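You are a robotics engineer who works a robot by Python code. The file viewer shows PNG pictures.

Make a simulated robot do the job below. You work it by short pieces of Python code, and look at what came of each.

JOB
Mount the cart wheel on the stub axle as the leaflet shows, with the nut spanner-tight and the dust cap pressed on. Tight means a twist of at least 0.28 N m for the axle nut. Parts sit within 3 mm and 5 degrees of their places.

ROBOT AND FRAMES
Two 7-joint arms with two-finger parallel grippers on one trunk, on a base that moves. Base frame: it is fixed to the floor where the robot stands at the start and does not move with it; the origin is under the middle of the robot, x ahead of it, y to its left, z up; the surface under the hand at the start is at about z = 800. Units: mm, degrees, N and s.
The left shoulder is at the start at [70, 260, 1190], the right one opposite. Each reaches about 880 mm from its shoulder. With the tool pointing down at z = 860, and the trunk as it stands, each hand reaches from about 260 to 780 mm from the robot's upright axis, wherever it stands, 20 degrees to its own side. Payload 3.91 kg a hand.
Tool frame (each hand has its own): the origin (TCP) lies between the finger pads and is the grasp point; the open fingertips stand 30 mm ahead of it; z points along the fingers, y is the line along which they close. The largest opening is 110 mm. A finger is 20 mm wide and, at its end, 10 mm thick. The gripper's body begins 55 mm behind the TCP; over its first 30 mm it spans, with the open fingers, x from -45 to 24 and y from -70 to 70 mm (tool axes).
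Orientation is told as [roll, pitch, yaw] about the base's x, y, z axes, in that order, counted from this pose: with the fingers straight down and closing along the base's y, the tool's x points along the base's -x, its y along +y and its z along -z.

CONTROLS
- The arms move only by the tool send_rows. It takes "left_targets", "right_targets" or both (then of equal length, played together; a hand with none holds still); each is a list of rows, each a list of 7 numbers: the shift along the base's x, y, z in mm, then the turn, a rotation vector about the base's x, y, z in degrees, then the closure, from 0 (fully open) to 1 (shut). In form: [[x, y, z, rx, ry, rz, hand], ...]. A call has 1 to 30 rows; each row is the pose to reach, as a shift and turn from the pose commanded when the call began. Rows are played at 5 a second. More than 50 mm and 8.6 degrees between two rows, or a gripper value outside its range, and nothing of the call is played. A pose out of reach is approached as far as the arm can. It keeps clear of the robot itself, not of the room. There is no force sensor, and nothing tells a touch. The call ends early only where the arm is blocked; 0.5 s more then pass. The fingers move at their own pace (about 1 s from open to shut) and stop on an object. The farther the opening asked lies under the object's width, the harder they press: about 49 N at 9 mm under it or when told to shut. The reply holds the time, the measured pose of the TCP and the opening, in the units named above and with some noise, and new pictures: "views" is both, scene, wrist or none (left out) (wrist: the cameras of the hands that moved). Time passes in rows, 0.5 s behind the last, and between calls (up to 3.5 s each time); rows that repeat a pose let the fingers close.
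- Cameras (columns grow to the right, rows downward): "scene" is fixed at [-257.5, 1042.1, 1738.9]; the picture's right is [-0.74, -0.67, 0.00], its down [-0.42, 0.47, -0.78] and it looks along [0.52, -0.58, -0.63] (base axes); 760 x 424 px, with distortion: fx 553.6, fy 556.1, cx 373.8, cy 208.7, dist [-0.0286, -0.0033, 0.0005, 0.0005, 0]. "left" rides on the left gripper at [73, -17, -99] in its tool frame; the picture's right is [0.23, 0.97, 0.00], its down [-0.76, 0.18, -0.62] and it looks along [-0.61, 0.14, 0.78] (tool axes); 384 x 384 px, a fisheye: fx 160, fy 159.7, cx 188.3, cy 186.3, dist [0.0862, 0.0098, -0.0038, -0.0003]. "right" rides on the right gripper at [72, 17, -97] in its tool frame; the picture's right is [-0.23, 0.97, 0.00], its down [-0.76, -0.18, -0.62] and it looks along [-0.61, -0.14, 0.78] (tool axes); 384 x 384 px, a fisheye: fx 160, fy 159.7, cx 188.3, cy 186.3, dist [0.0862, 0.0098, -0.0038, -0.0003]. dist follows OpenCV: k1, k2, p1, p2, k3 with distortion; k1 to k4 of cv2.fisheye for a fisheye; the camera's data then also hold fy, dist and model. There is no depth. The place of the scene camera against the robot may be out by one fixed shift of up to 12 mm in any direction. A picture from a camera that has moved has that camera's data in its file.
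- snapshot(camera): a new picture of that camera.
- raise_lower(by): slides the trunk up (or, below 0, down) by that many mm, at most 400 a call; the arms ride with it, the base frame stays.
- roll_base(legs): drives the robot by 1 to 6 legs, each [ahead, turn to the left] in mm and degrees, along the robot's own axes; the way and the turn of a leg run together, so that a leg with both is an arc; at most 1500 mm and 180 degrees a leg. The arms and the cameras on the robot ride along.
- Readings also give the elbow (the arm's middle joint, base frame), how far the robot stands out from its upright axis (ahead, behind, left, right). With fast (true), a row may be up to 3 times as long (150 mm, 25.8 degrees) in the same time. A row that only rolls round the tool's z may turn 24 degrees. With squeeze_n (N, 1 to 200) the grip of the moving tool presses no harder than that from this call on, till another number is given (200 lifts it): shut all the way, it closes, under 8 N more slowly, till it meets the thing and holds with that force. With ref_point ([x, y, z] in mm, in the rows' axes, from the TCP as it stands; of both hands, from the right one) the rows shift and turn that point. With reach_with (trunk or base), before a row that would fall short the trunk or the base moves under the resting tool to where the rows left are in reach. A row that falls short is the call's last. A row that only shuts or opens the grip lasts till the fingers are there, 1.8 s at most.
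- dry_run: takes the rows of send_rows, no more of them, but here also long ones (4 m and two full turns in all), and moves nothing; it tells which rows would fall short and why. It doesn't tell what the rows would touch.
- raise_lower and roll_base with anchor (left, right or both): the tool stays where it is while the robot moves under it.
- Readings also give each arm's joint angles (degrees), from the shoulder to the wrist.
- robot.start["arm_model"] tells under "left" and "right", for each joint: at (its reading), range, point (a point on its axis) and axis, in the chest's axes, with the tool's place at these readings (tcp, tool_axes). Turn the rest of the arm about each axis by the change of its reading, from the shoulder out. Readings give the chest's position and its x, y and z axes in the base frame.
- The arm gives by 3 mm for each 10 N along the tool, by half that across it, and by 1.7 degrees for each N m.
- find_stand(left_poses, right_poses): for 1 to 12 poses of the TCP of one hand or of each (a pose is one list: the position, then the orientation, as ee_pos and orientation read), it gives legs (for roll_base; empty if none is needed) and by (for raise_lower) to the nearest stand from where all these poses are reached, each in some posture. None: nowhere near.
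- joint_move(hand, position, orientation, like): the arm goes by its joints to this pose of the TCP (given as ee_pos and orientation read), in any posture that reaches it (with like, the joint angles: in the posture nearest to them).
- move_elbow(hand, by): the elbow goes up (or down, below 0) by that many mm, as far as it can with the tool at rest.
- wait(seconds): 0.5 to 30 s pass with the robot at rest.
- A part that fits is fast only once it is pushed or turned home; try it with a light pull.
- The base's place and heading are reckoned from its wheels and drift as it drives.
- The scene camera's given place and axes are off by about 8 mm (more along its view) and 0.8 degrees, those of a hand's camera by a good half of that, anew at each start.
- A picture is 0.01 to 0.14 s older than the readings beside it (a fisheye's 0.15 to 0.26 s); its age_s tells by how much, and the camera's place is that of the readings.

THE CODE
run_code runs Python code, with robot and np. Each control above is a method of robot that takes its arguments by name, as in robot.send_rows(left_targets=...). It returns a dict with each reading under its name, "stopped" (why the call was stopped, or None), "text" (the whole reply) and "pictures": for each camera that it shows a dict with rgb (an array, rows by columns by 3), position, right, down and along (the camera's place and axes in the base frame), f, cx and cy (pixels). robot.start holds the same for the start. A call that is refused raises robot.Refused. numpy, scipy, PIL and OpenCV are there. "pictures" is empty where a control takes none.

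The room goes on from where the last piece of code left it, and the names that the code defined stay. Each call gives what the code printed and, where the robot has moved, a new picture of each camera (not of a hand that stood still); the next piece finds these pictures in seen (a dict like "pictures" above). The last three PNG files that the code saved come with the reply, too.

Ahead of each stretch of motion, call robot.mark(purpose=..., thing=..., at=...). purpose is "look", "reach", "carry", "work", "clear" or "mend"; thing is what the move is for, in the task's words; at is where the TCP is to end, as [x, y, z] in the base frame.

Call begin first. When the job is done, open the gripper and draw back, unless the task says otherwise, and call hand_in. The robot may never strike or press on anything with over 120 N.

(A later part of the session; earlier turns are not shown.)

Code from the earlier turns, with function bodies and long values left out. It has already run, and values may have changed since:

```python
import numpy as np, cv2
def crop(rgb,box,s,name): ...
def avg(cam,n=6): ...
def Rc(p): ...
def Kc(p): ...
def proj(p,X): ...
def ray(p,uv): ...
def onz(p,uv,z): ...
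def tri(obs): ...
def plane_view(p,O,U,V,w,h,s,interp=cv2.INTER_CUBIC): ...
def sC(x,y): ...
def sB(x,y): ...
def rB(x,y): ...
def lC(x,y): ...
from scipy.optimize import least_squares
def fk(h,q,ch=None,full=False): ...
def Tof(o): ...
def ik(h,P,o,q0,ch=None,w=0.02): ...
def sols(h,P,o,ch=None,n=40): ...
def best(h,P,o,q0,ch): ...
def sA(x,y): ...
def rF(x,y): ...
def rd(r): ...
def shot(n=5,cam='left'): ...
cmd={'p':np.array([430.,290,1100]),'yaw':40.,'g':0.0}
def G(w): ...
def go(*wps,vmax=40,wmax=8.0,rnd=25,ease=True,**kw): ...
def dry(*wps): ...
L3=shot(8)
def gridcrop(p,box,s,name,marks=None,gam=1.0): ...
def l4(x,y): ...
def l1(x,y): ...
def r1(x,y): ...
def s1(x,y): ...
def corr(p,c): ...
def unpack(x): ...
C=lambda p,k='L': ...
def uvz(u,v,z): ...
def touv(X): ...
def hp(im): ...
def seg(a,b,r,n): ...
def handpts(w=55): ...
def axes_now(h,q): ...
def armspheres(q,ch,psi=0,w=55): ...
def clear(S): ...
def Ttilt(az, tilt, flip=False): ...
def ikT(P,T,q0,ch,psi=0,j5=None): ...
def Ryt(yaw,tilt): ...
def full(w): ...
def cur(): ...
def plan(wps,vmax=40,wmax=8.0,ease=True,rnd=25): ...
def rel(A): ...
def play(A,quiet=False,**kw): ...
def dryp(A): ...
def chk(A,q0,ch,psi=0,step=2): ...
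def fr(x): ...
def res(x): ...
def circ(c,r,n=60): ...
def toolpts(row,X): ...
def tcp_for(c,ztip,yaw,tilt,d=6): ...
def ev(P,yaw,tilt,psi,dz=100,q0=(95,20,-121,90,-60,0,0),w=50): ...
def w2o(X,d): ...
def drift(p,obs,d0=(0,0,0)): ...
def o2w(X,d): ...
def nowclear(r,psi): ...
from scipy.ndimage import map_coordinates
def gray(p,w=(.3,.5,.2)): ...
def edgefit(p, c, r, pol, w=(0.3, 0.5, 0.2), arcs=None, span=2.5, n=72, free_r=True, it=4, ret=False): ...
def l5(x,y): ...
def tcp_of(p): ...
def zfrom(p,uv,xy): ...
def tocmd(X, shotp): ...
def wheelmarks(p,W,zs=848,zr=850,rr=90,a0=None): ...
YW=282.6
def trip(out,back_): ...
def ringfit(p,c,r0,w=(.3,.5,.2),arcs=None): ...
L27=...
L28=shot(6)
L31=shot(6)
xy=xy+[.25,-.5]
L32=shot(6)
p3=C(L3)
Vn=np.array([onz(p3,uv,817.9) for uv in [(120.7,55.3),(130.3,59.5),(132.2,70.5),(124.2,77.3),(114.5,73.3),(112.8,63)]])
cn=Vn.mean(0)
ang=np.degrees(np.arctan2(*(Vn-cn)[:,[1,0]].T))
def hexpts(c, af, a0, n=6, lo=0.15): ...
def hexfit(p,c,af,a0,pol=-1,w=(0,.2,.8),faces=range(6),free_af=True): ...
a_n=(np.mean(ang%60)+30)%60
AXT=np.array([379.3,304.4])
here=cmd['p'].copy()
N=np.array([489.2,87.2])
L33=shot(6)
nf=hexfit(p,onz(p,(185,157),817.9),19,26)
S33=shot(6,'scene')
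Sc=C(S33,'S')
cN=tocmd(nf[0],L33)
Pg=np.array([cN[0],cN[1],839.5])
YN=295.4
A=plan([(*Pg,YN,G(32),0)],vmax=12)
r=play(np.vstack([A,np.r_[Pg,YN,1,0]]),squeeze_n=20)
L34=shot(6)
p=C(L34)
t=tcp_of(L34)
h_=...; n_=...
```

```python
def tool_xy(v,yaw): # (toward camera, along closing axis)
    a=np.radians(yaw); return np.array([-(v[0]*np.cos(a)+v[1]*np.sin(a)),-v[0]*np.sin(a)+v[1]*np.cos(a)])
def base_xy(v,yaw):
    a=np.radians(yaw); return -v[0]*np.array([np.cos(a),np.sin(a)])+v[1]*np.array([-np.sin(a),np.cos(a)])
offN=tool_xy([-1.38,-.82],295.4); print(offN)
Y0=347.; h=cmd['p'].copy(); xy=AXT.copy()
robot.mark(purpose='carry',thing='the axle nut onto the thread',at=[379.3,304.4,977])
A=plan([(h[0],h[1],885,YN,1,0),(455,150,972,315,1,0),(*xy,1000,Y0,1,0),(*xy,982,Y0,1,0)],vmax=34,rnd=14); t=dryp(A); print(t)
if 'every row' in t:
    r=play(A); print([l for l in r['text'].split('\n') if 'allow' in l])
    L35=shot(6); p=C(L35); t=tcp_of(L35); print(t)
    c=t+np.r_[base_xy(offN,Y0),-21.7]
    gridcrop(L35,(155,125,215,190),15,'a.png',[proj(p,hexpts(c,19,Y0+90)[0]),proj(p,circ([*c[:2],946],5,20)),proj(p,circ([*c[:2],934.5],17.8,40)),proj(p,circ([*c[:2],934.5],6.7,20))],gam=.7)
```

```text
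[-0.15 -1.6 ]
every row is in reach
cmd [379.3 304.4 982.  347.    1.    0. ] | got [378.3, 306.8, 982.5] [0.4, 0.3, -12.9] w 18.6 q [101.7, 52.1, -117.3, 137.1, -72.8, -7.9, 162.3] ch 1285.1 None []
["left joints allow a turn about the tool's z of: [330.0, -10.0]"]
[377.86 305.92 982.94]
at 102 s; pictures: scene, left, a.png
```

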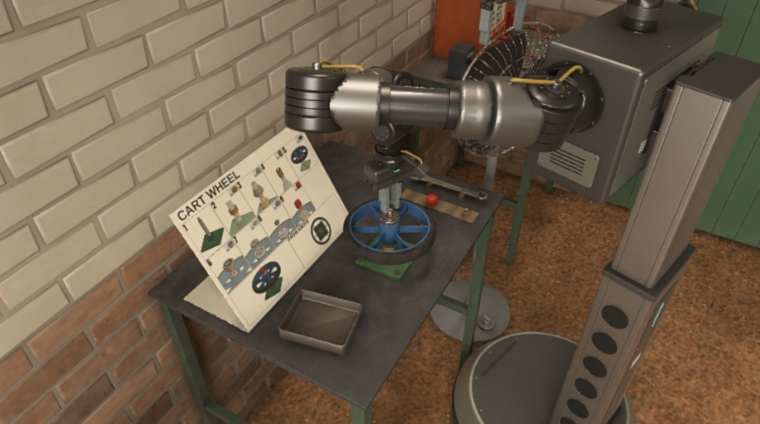

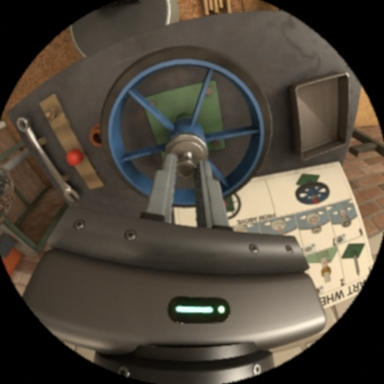

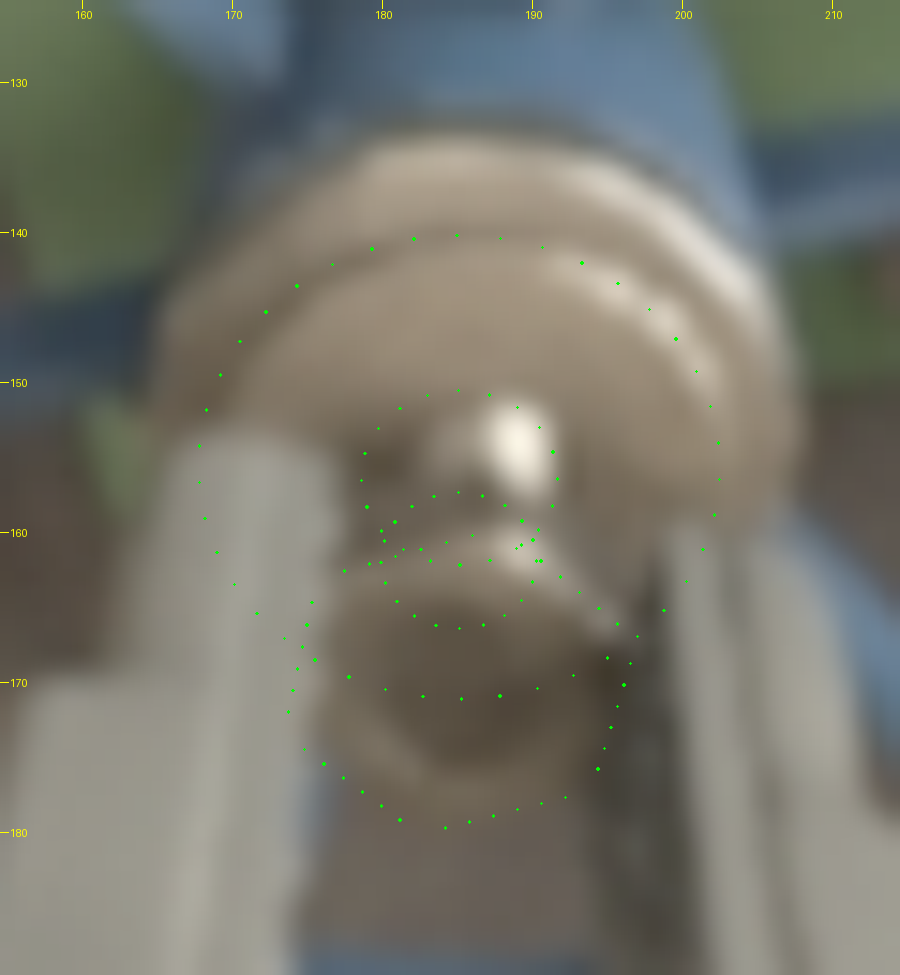

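```python
def axis_est(P_,yaw,show=None):
    p=C(P_); t=tcp_of(P_); az=(yaw-180)%360; c0=t[:2]+base_xy([0,-1.5],yaw)
    rim=edgefit(p,[*c0,908.5],93.3,-1,(-1,0,1),span=3,arcs=[(az-115,az+115)],n=144)
    be=edgefit(p,[*c0,925],23.3,-1,(1,0,-1),span=2.5,arcs=[(az-80,az+80)],n=72,free_r=False)
    print('t',t,'rim',tool_xy(rim[0][:2]-t[:2],yaw),rim[1:],'brg',tool_xy(be[0][:2]-t[:2],yaw),be[1:])
    return rim,be
for P_,y in ((L31,YW),(L32,YW),(L28,YW),(L35,Y0)): axis_est(P_,y)
print('washer in hand',tool_xy([-1.4,0],YW))
S35=shot(6,'scene'); Sc=C(S35,'S'); gridcrop(S35,(370,190,410,230),20,'b.png',gam=.7)
```

```text
t [377.59 305.94 978.7 ] rim [ 0.85 -0.89] (91.96, 0.14, 92) brg [ 0.06 -1.63] (23.3, 0.76, 31)
t [378.97 306.52 959.71] rim [ 2.3  -1.52] (92.29, 0.15, 92) brg [ 2.05 -2.31] (23.3, 0.69, 28)
t [378.86 307.   951.88] rim [ 0.5  -0.89] (93.45, 0.13, 92) brg [ 0.31 -1.56] (23.3, 0.78, 30)
t [377.86 305.92 982.94] rim [-0.5  -0.71] (93.35, 0.11, 92) brg [-0.86 -0.51] (23.3, 0.66, 32)
washer in hand [ 0.31 -1.37]
at 102 s; pictures: b.png
```

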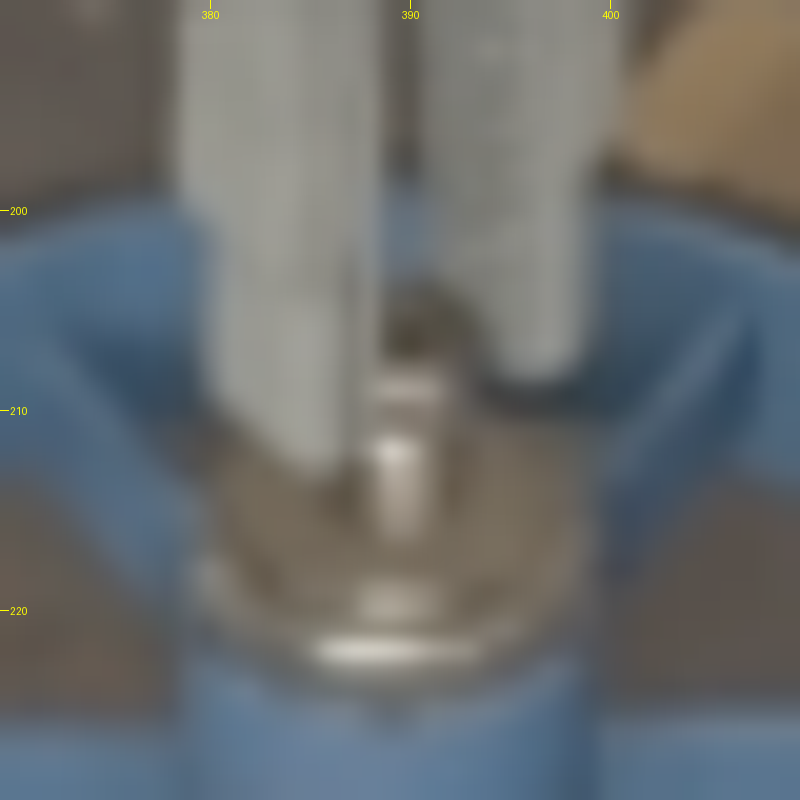

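```python
def gauge(P_,yaw,R=93.0,pr=True):
    p=C(P_); t=tcp_of(P_); az=(yaw-180)%360; c=np.r_[t[:2]+base_xy([0,-1.2],yaw),908.5]
    for i in range(4):
        rim=edgefit(p,c,R,-1,(-1,0,1),span=3,arcs=[(az-118,az+118)],n=144,it=2)
        c=p['position']+(rim[0]-p['position'])*R/rim[1]
    d=c-t; z=908.5-d[2]
    if pr: print('gauge: TCP z %.2f'%z,'rim in tool',tool_xy(d[:2],yaw),'in base',d[:2],'rms',rim[2],'| read',t)
    return z,d[:2]
for P_,y in ((L27,YW),(L28,YW),(L31,YW),(L32,YW),(L35,Y0)): gauge(P_,y)
robot.mark(purpose='work',thing='the axle nut',at=[379.3,304.4,967])
r=play([(*xy,z,Y0,1,0) for z in (980,978,976.5,975)])
L36=shot(6); gauge(L36,Y0); p=C(L36); t=tcp_of(L36); c=t+np.r_[base_xy(offN,Y0),-21.7]
gridcrop(L36,(155,125,215,190),15,'a.png',[proj(p,hexpts(c,19,Y0+90)[0])],gam=.7)
```

```text
gauge: TCP z 978.43 rim in tool [-0.07 -0.58] in base [-0.55 -0.19] rms 0.16 | read [377.49 307.08 980.78]
gauge: TCP z 951.21 rim in tool [ 0.84 -0.96] in base [-1.12  0.62] rms 0.12 | read [378.86 307.   951.88]
gauge: TCP z 980.62 rim in tool [ 0.03 -0.7 ] in base [-0.69 -0.12] rms 0.14 | read [377.59 305.94 978.7 ]
gauge: TCP z 960.91 rim in tool [ 1.76 -1.39] in base [-1.74  1.41] rms 0.15 | read [378.97 306.52 959.71]
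gauge: TCP z 982.27 rim in tool [-0.23 -0.76] in base [ 0.05 -0.8 ] rms 0.13 | read [377.86 305.92 982.94]
cmd [379.3 304.4 975.  347.    1.    0. ] | got [379.0, 304.4, 979.6] [0.5, 0.2, -13.0] w 18.6 q [101.0, 51.8, -117.4, 136.7, -72.7, -8.6, 162.1] ch 1286.2 None []
gauge: TCP z 977.74 rim in tool [ 1.13 -0.1 ] in base [-1.13  0.16] rms 0.13 | read [378.65 305.24 978.53]
at 103 s; pictures: scene, left, a.png
```

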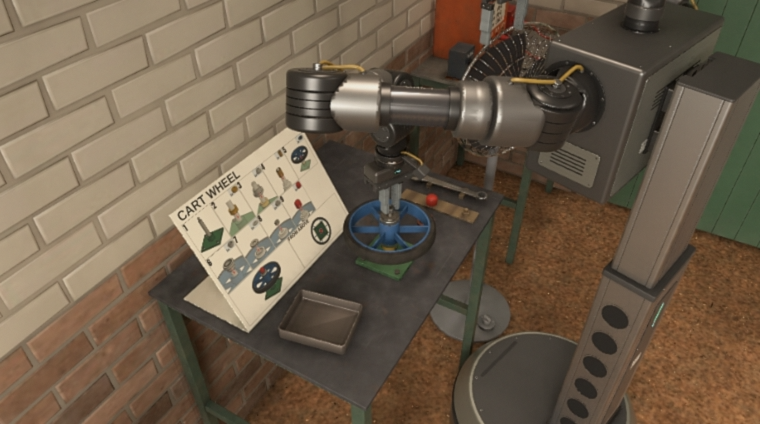

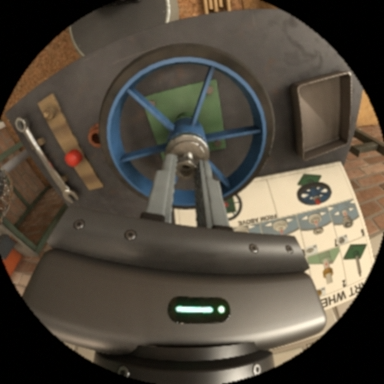

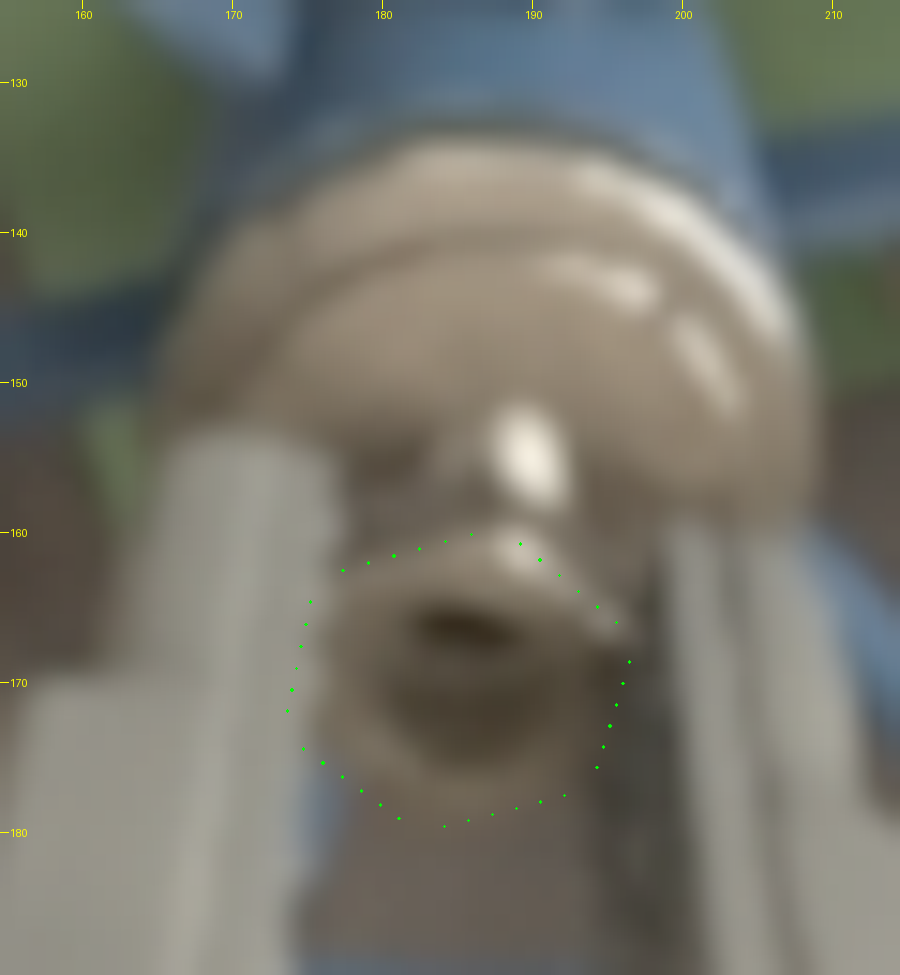

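```python
_rel=rel
def rel(A):
    out=_rel(A)
    if cmd['tilt']==0 and all(full(a)[5]==0 for a in A):
        for o_,a in zip(out,A): o_[3:6]=[0.,0.,float(a[3]-cmd['yaw'])]
    return out
def roll(yaw,step=22,g=None):
    T=abs(yaw-cmd['yaw'])/step; n=int(np.ceil(T))
    while True:
        v=np.minimum(1,np.minimum((np.arange(n)+1)*.4,(n-np.arange(n))*.4))
        if v.sum()>=T: break
        n+=1
    return [np.r_[cmd['p'],cmd['yaw']+(yaw-cmd['yaw'])*u,cmd['g'] if g is None else g,0] for u in np.cumsum(v)/v.sum()]
xy=xy+[-.6,.5]
first=np.r_[xy,975,Y0-6,1,0]
sv=dict(cmd); cmd['p']=first[:3].copy(); cmd['yaw']=first[3]; A=[first]+roll(47.,20); cmd.update(sv)
t=dryp(A); print(t)
if 'every row' in t:
    r=play(A)
    L37=shot(6); gauge(L37,47.); p=C(L37); t=tcp_of(L37); c=t+np.r_[base_xy(offN,47),-21.7]
    gridcrop(L37,(155,125,215,190),15,'a.png',[proj(p,hexpts(c,19,47+90)[0])],gam=.7)
```

```text
every row is in reach
cmd [378.7 304.9 975.   47.    1.    0. ] | got [378.4, 306.4, 971.7] [0.2, 0.3, 46.7] w 18.6 q [99.0, 52.4, -117.1, 136.0, -71.9, -9.9, -139.5] ch 1288.8 None []
gauge: TCP z 971.58 rim in tool [-0.54 -2.1 ] in base [ 1.91 -1.04] rms 0.11 | read [377.8  305.98 973.14]
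at 106 s; pictures: scene, left, a.png
```

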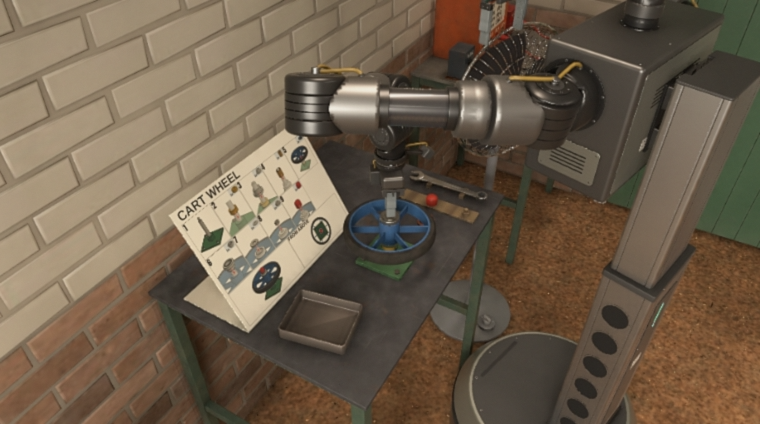

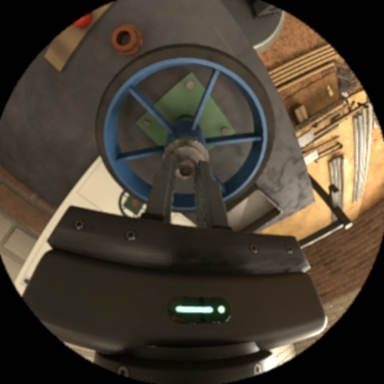

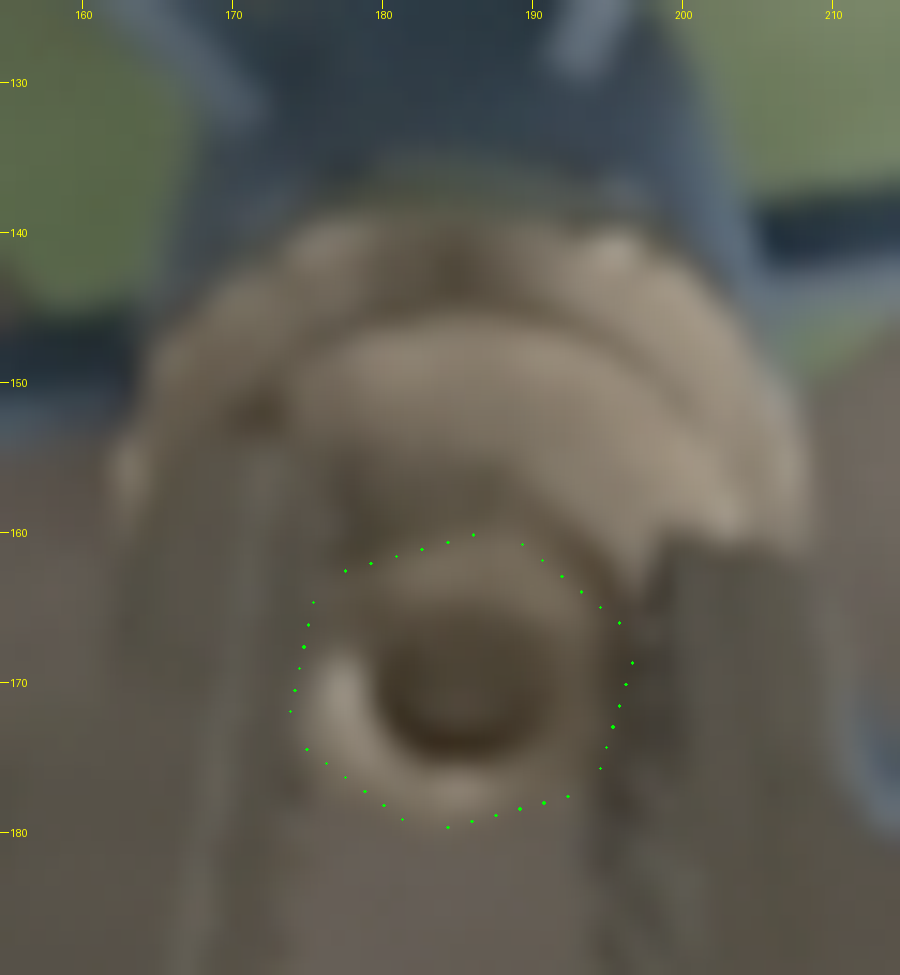

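```python
def seq(*parts):
    # parts: callables giving rows from the running state
    sv=dict(cmd); out=[]
    for f in parts:
        rows=[np.array(full(a),float) for a in f()]; out+=rows; a=rows[-1]; cmd['p']=a[:3].copy(); cmd['yaw']=a[3]; cmd['g']=a[4]; cmd['tilt']=a[5]
    cmd.update(sv); return out
xy=xy+[.3,-.2]
play([(*xy,972.5,47,1,0),(*xy,972.5,47,G(32),0)],quiet=True)
r=play(seq(lambda:roll(347.,23.5),lambda:[(*xy,971.6,347,G(32),0)]))
L38=shot(6); gauge(L38,347.); p=C(L38); t=tcp_of(L38); c=t+np.r_[base_xy(offN,347),-21.7]
gridcrop(L38,(155,125,215,190),15,'a.png',[proj(p,hexpts(c,19,347+90)[0])],gam=.7)
S38=shot(6,'scene'); gridcrop(S38,(370,190,410,230),20,'b.png',gam=.7)
```

```text
cmd [379.   304.7  971.6  347.     0.71   0.  ] | got [379.0, 306.8, 971.3] [0.3, 0.1, -13.1] w 32.3 q [102.2, 50.8, -122.3, 136.2, -68.7, -10.7, 161.2] ch 1290.0 None []
gauge: TCP z 969.88 rim in tool [ 0.52 -0.78] in base [-0.68 -0.64] rms 0.11 | read [377.49 305.28 971.73]
at 111 s; pictures: scene, left, a.png, b.png
```

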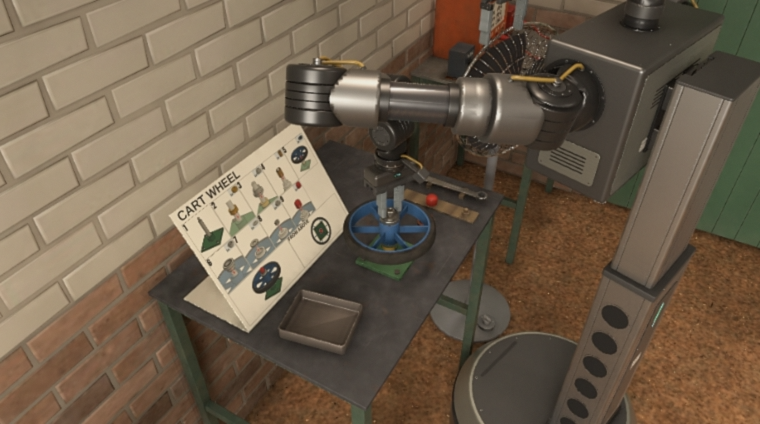

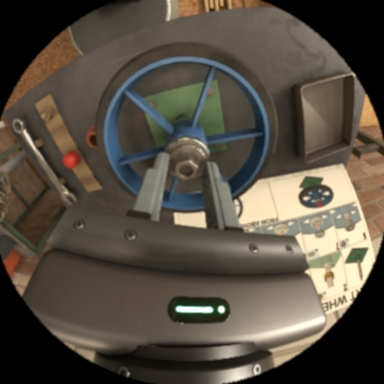

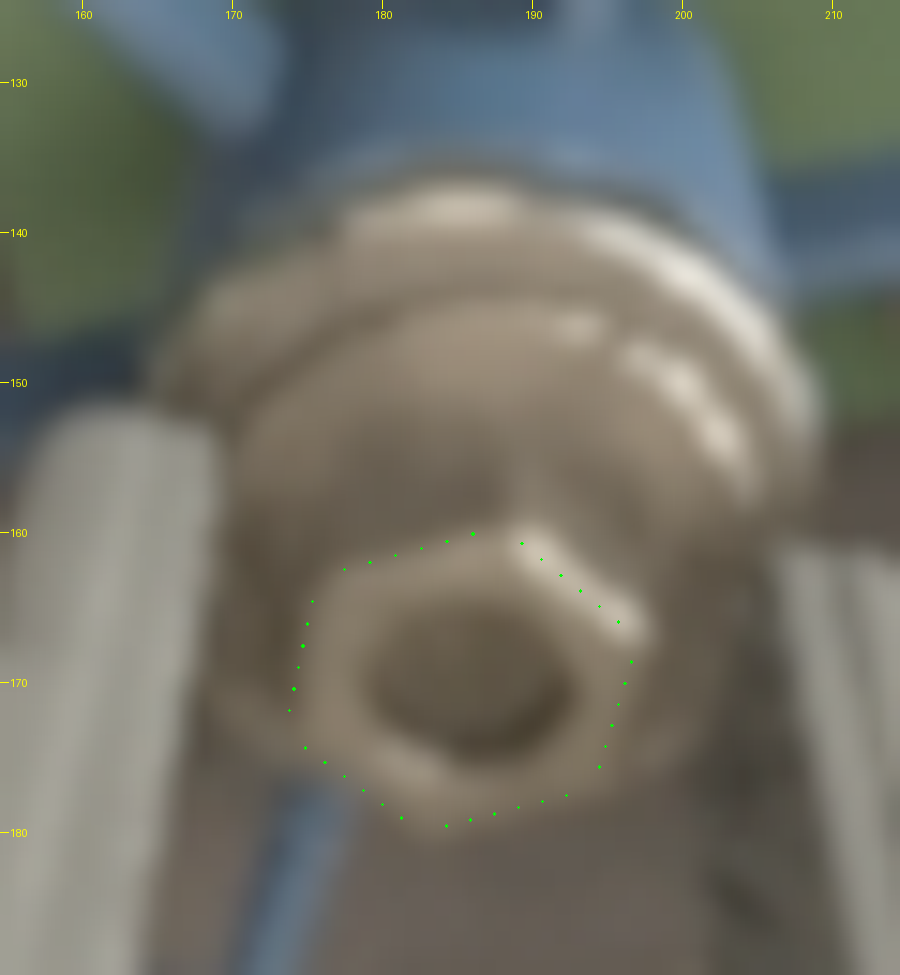

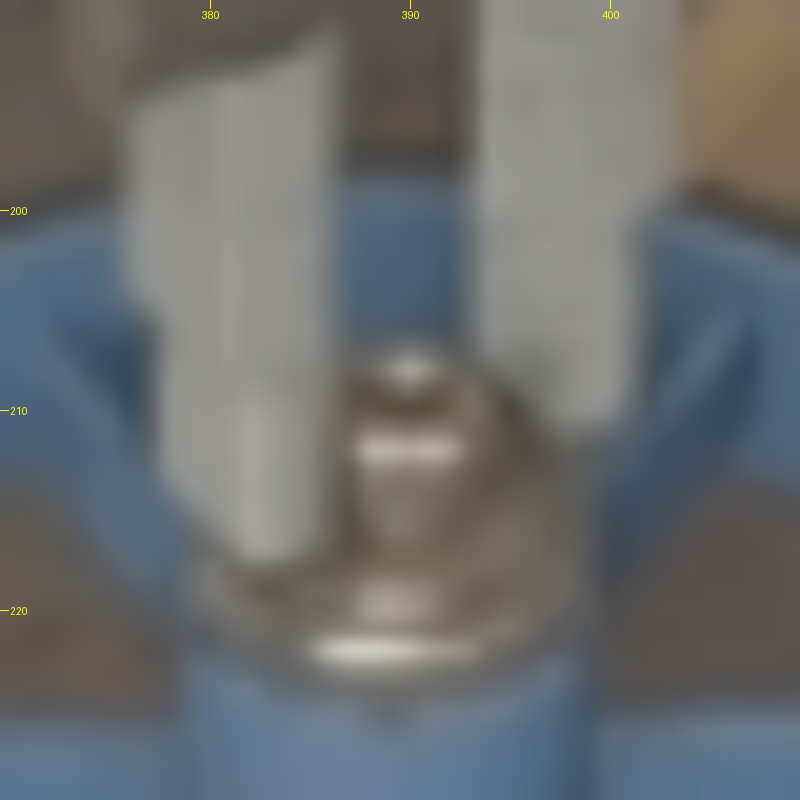

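```python
xy=xy+[.1,.4]
r=play([(*xy,971.3,347,G(32),0),(*xy,971.3,347,1,0)],squeeze_n=10)
L39=shot(5); gauge(L39,347.)
r=play(seq(lambda:[(*xy,970,342,1,0)],lambda:roll(227.,20)))
L40=shot(6); gauge(L40,227.); p=C(L40); t=tcp_of(L40); c=t+np.r_[base_xy(offN,227),-21.7]
gridcrop(L40,(155,125,215,190),15,'a.png',[proj(p,hexpts(c,19,227+90)[0])],gam=.7)
S40=shot(6,'scene'); gridcrop(S40,(370,190,410,230),20,'b.png',gam=.7)
```

```text
cmd [379.1 305.1 971.3 347.    1.    0. ] | got [378.6, 305.7, 969.6] [0.3, 0.0, -13.1] w 18.6 q [102.1, 51.0, -122.3, 135.9, -68.7, -10.7, 160.8] ch 1290.0 None []
gauge: TCP z 969.84 rim in tool [ 0.45 -1.25] in base [-0.72 -1.11] rms 0.12 | read [378.61 304.57 972.15]
cmd [379.1 305.1 970.  227.    1.    0. ] | got [379.0, 306.6, 969.8] [0.3, 0.2, -133.3] w 18.6 q [100.9, 51.9, -120.3, 136.2, -69.9, -10.9, 40.4] ch 1289.0 None []
gauge: TCP z 969.35 rim in tool [ 1.73 -1.14] in base [0.35 2.04] rms 0.12 | read [377.24 305.58 971.85]
at 115 s; pictures: scene, left, a.png, b.png
```

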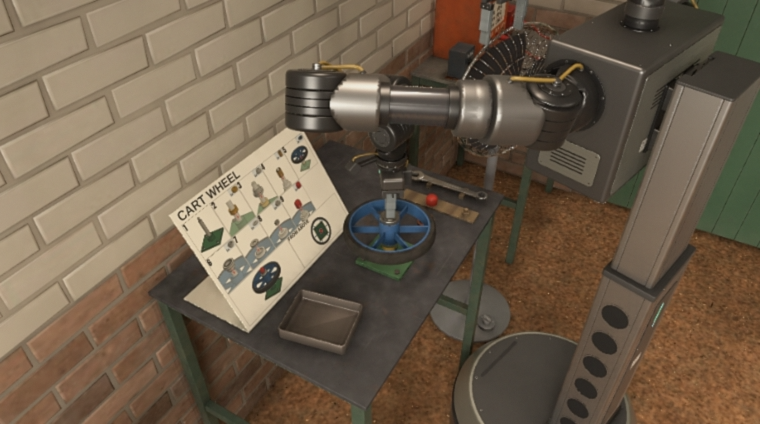

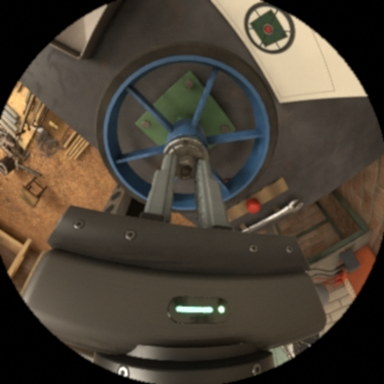

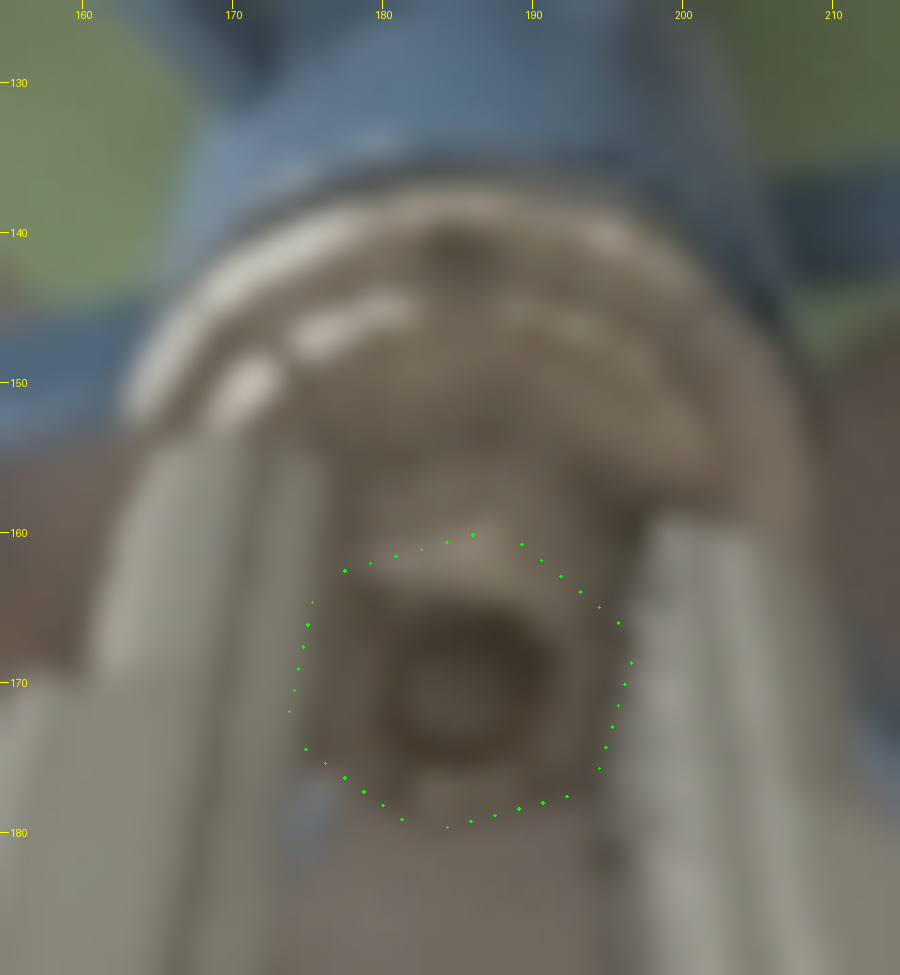

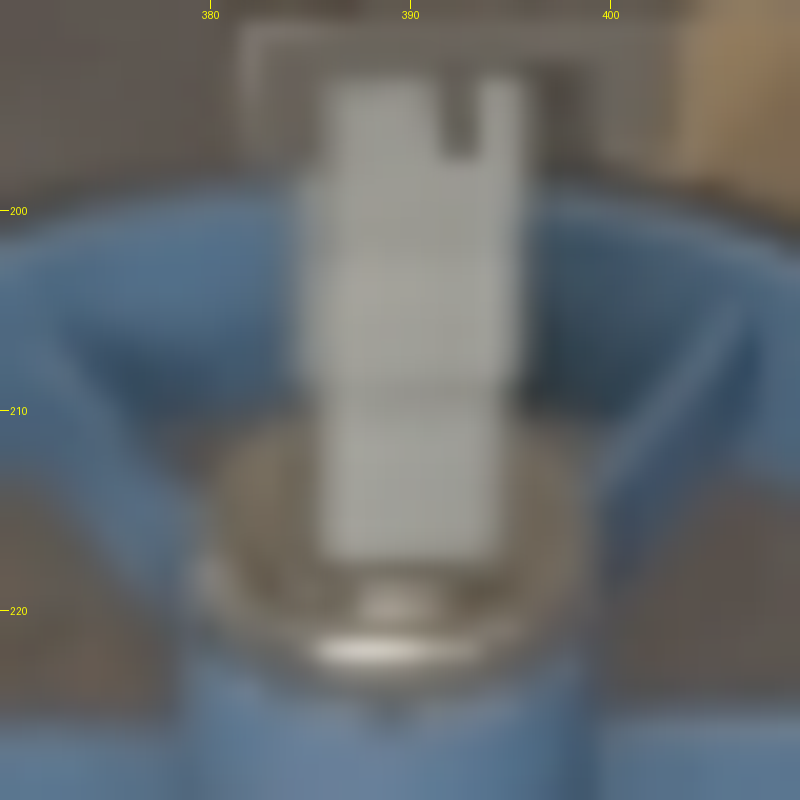

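```python
r=play(seq(lambda:[(*xy,969.2,222,1,0)],lambda:roll(47.,22)))
L41=shot(6); gauge(L41,47.); p=C(L41); t=tcp_of(L41); c=t+np.r_[base_xy(offN,47),-21.7]
gridcrop(L41,(155,125,215,190),15,'a.png',[proj(p,hexpts(c,19,47+90)[0])],gam=.7)
S41=shot(6,'scene'); gridcrop(S41,(370,190,410,230),20,'b.png',gam=.7)
def prof(S): 
    g=gray(S)[212:223,387:392].mean(1); return g.round(0)
print(prof(S40),prof(S41))
```

```text
cmd [379.1 305.1 969.2  47.    1.    0. ] | got [378.7, 306.0, 968.1] [0.1, 0.0, 46.7] w 18.6 q [99.6, 52.4, -117.6, 136.1, -71.7, -10.0, -139.5] ch 1285.4 None []
gauge: TCP z 968.34 rim in tool [ 0.67 -2.07] in base [ 1.06 -1.9 ] rms 0.11 | read [377.67 305.47 969.7 ]
[131. 130. 129. 129. 129. 117.  79.  91. 106. 102. 163.] [131. 130. 129. 129. 129. 121.  88.  89. 105. 100. 161.]
at 117 s; pictures: scene, left, a.png, b.png
```

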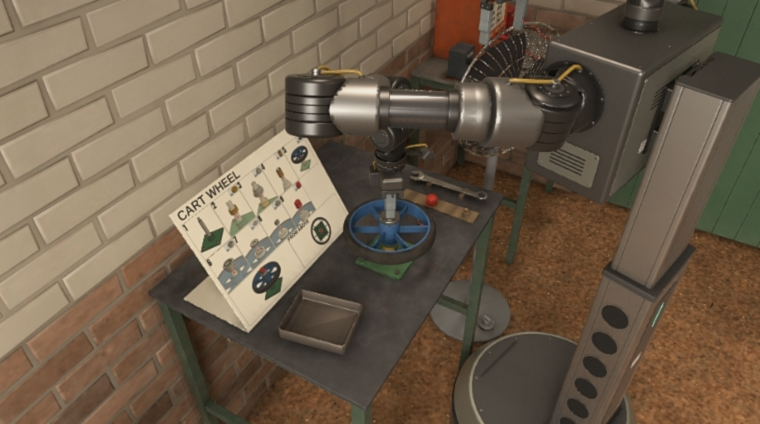

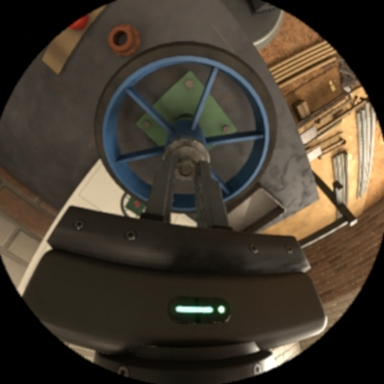

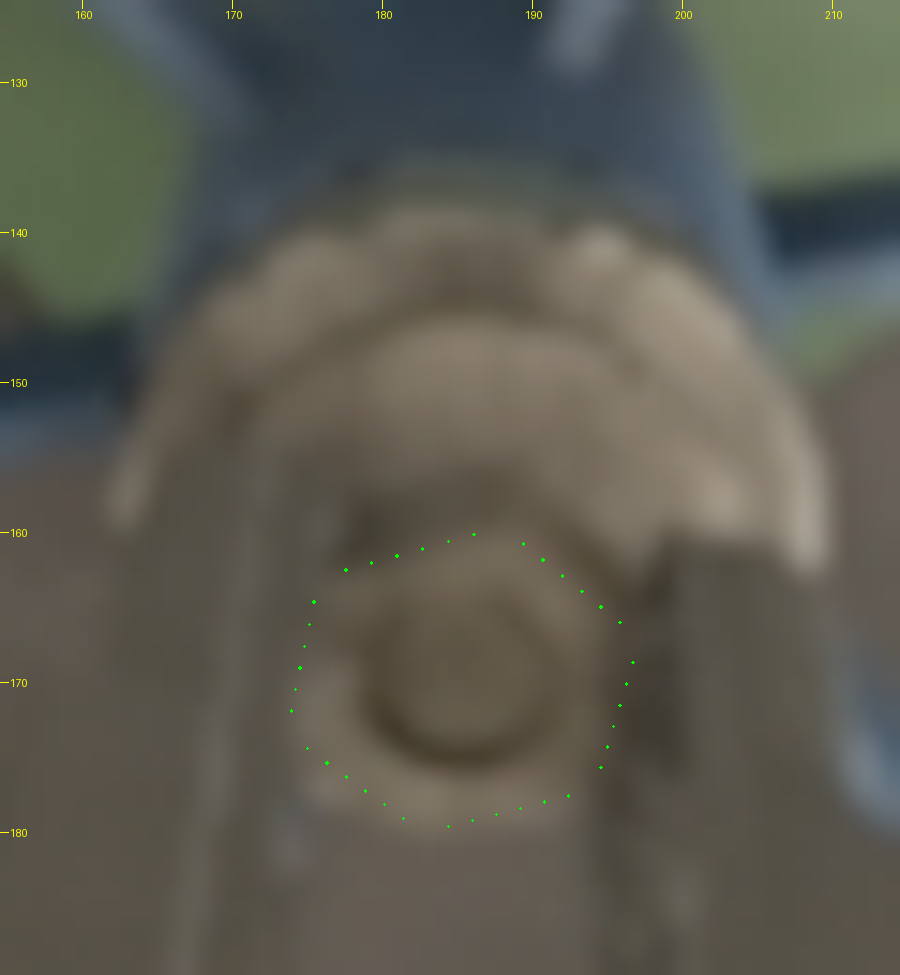

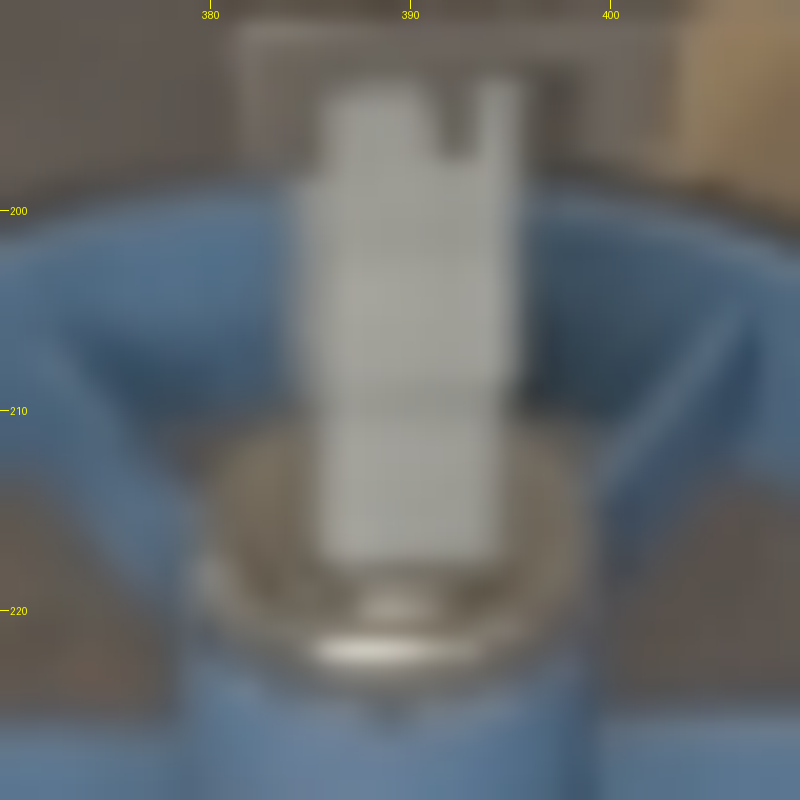

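```python
def turn_until(stops,z_of,step=20):
    for y in stops:
        r=play(seq(lambda:[(*xy,z_of(y),cmd['yaw']-5,1,0)],lambda:roll(y,step)))
        lag=(r['left_orientation'][2]-y+180)%360-180
        if r['left_width']>19.1 or lag>.5: print('resistance at',y,'lag',lag); return r,True
    return r,False
play([(*xy,969.2,47,G(31),0)],quiet=True)
r=play(seq(lambda:roll(347.,23.5),lambda:[(*xy,969.2,347,G(31),0)]),quiet=True)
L42=shot(5); gauge(L42,347.); S42=shot(6,'scene')
r=play([(*xy,969.2,347,1,0)],squeeze_n=6)
r,hit=turn_until([227.],lambda y:968.6)
L43=shot(6); y=cmd['yaw']; gauge(L43,y); p=C(L43); t=tcp_of(L43); c=t+np.r_[base_xy(offN,y),-21.7]
gridcrop(L43,(155,125,215,190),15,'a.png',[proj(p,hexpts(c,19,y+90)[0])],gam=.7)
gridcrop(S42,(370,190,410,230),20,'b.png',gam=.7); gridcrop(L42,(155,125,215,190),15,'c.png',gam=.7)
```

```text
gauge: TCP z 967.60 rim in tool [ 0.02 -1.16] in base [-0.28 -1.12] rms 0.13 | read [378.36 305.94 969.51]
cmd [379.1 305.1 969.2 347.    1.    0. ] | got [379.1, 306.2, 968.3] [0.2, 0.0, -12.9] w 19.0 q [101.1, 51.2, -121.7, 135.6, -68.9, -11.2, 160.6] ch 1290.5 None []
cmd [379.1 305.1 968.6 227.    1.    0. ] | got [378.2, 305.9, 969.0] [0.2, 0.3, -133.4] w 19.1 q [100.6, 51.9, -120.0, 136.1, -70.0, -10.9, 40.4] ch 1285.6 None []
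gauge: TCP z 967.13 rim in tool [ 1.72 -1.19] in base [0.3  2.07] rms 0.15 | read [378.39 306.62 968.95]
at 125 s; pictures: scene, left, a.png, b.png, c.png
```

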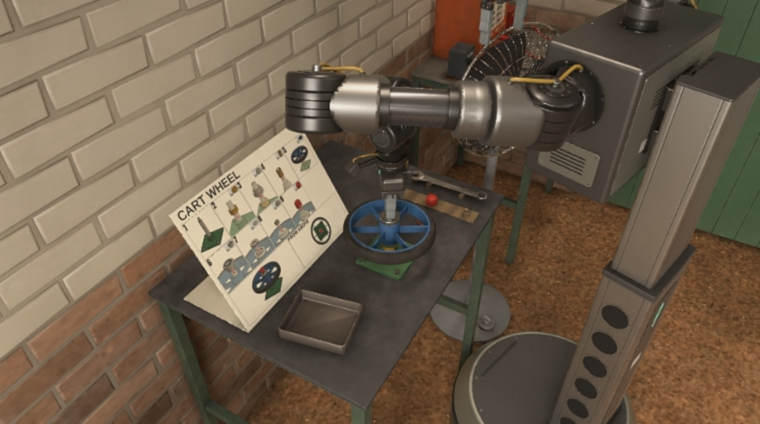

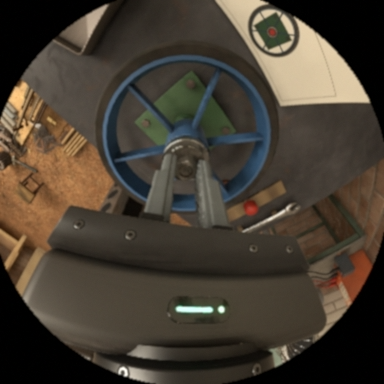

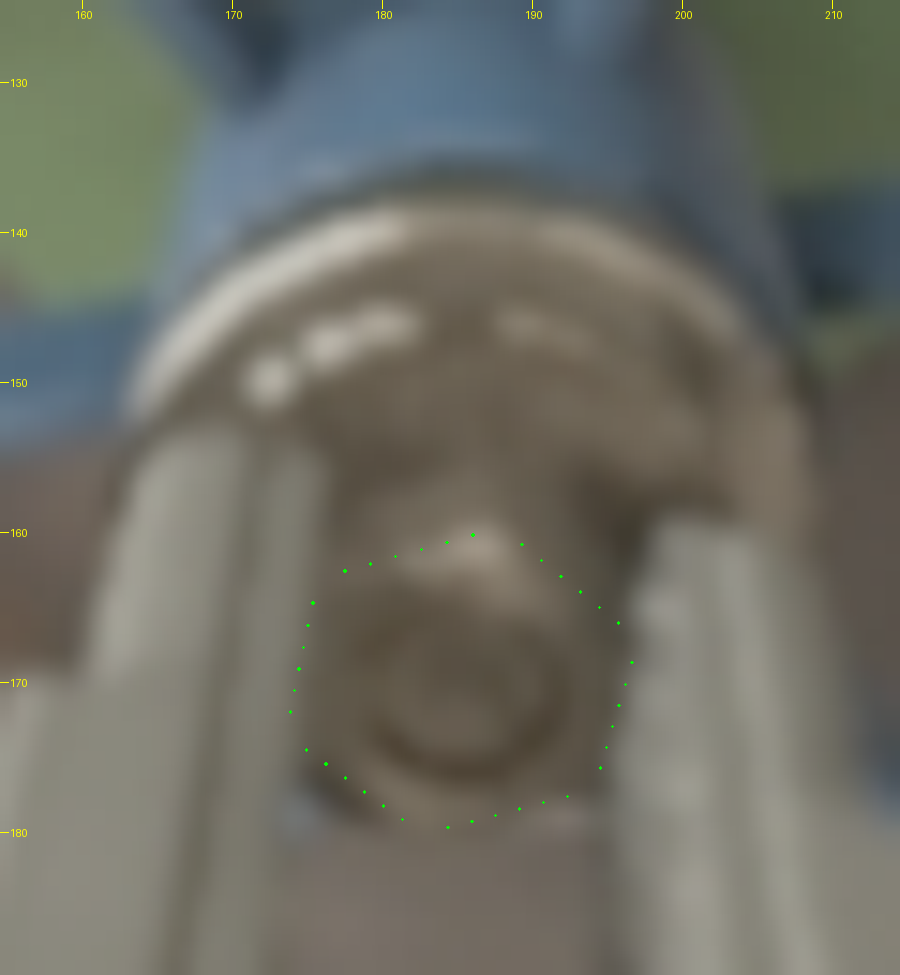

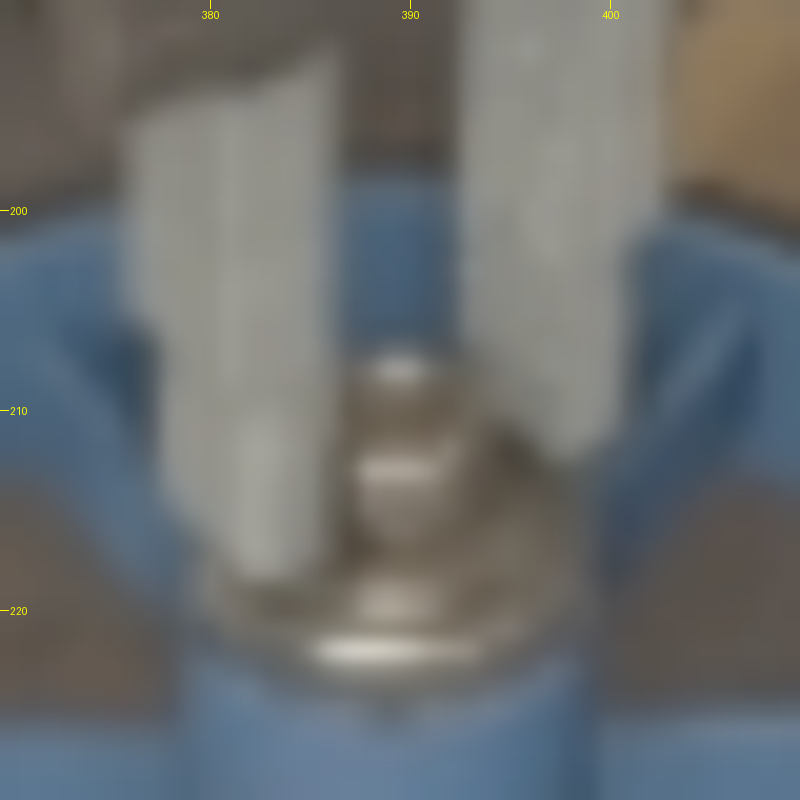

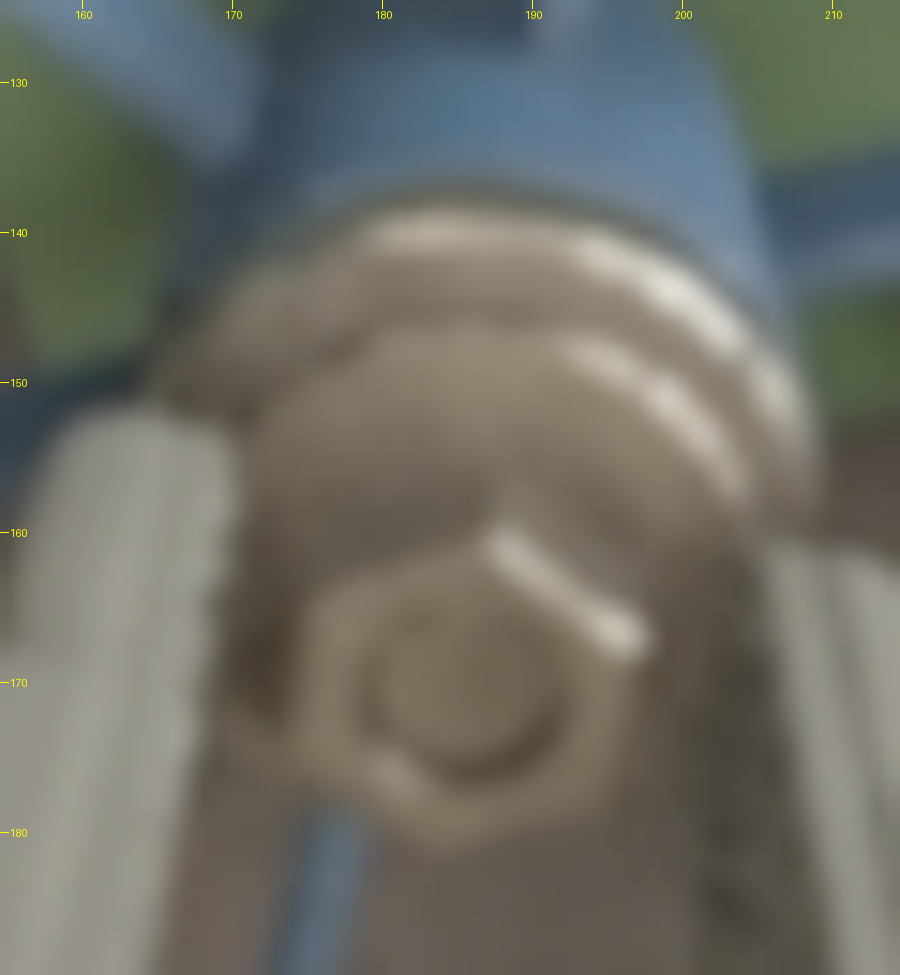

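```python
def turn_until(stops,step=20):
    for y in stops:
        r=play(roll(y,step))
        lag=(r['left_orientation'][2]-y+180)%360-180
        if r['left_width']>19.6 or lag>.6: print('resistance at',y,'lag',lag); return r,True
    return r,False
r,hit=turn_until([185.,143.,101.,59.,24.])
L44=shot(6); y=cmd['yaw']; gauge(L44,y); p=C(L44); t=tcp_of(L44); c=t+np.r_[base_xy(offN,y),-22.4]
gridcrop(L44,(155,125,215,190),15,'a.png',[proj(p,hexpts(c,19,y+90)[0])],gam=.7)
```

```text
cmd [379.1 305.1 968.6 185.    1.    0. ] | got [378.2, 306.2, 968.9] [0.6, 0.3, -175.0] w 19.1 q [100.1, 52.7, -119.0, 136.1, -70.2, -10.8, -2.0] ch 1285.2 None []
cmd [379.1 305.1 968.6 143.    1.    0. ] | got [378.4, 306.1, 968.9] [0.2, 0.1, 143.0] w 19.1 q [99.7, 52.5, -118.6, 135.8, -70.7, -10.5, -43.8] ch 1286.1 None []
cmd [379.1 305.1 968.6 101.    1.    0. ] | got [378.6, 306.1, 968.7] [0.4, 0.1, 100.8] w 19.1 q [99.2, 52.5, -118.2, 135.5, -71.0, -10.3, -86.2] ch 1286.3 None []
cmd [379.1 305.1 968.6  59.    1.    0. ] | got [378.6, 306.1, 968.7] [0.2, 0.3, 58.6] w 19.1 q [98.5, 52.5, -117.4, 135.4, -71.6, -10.4, -128.3] ch 1287.7 None []
cmd [379.1 305.1 968.6  24.    1.    0. ] | got [379.1, 306.3, 966.8] [0.2, 0.5, 23.8] w 19.1 q [98.3, 52.4, -117.4, 135.2, -71.5, -10.5, -163.3] ch 1289.3 None []
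gauge: TCP z 966.78 rim in tool [ 0.59 -1.77] in base [ 0.18 -1.85] rms 0.1 | read [378.78 305.42 967.66]
at 130 s; pictures: scene, left, a.png
```

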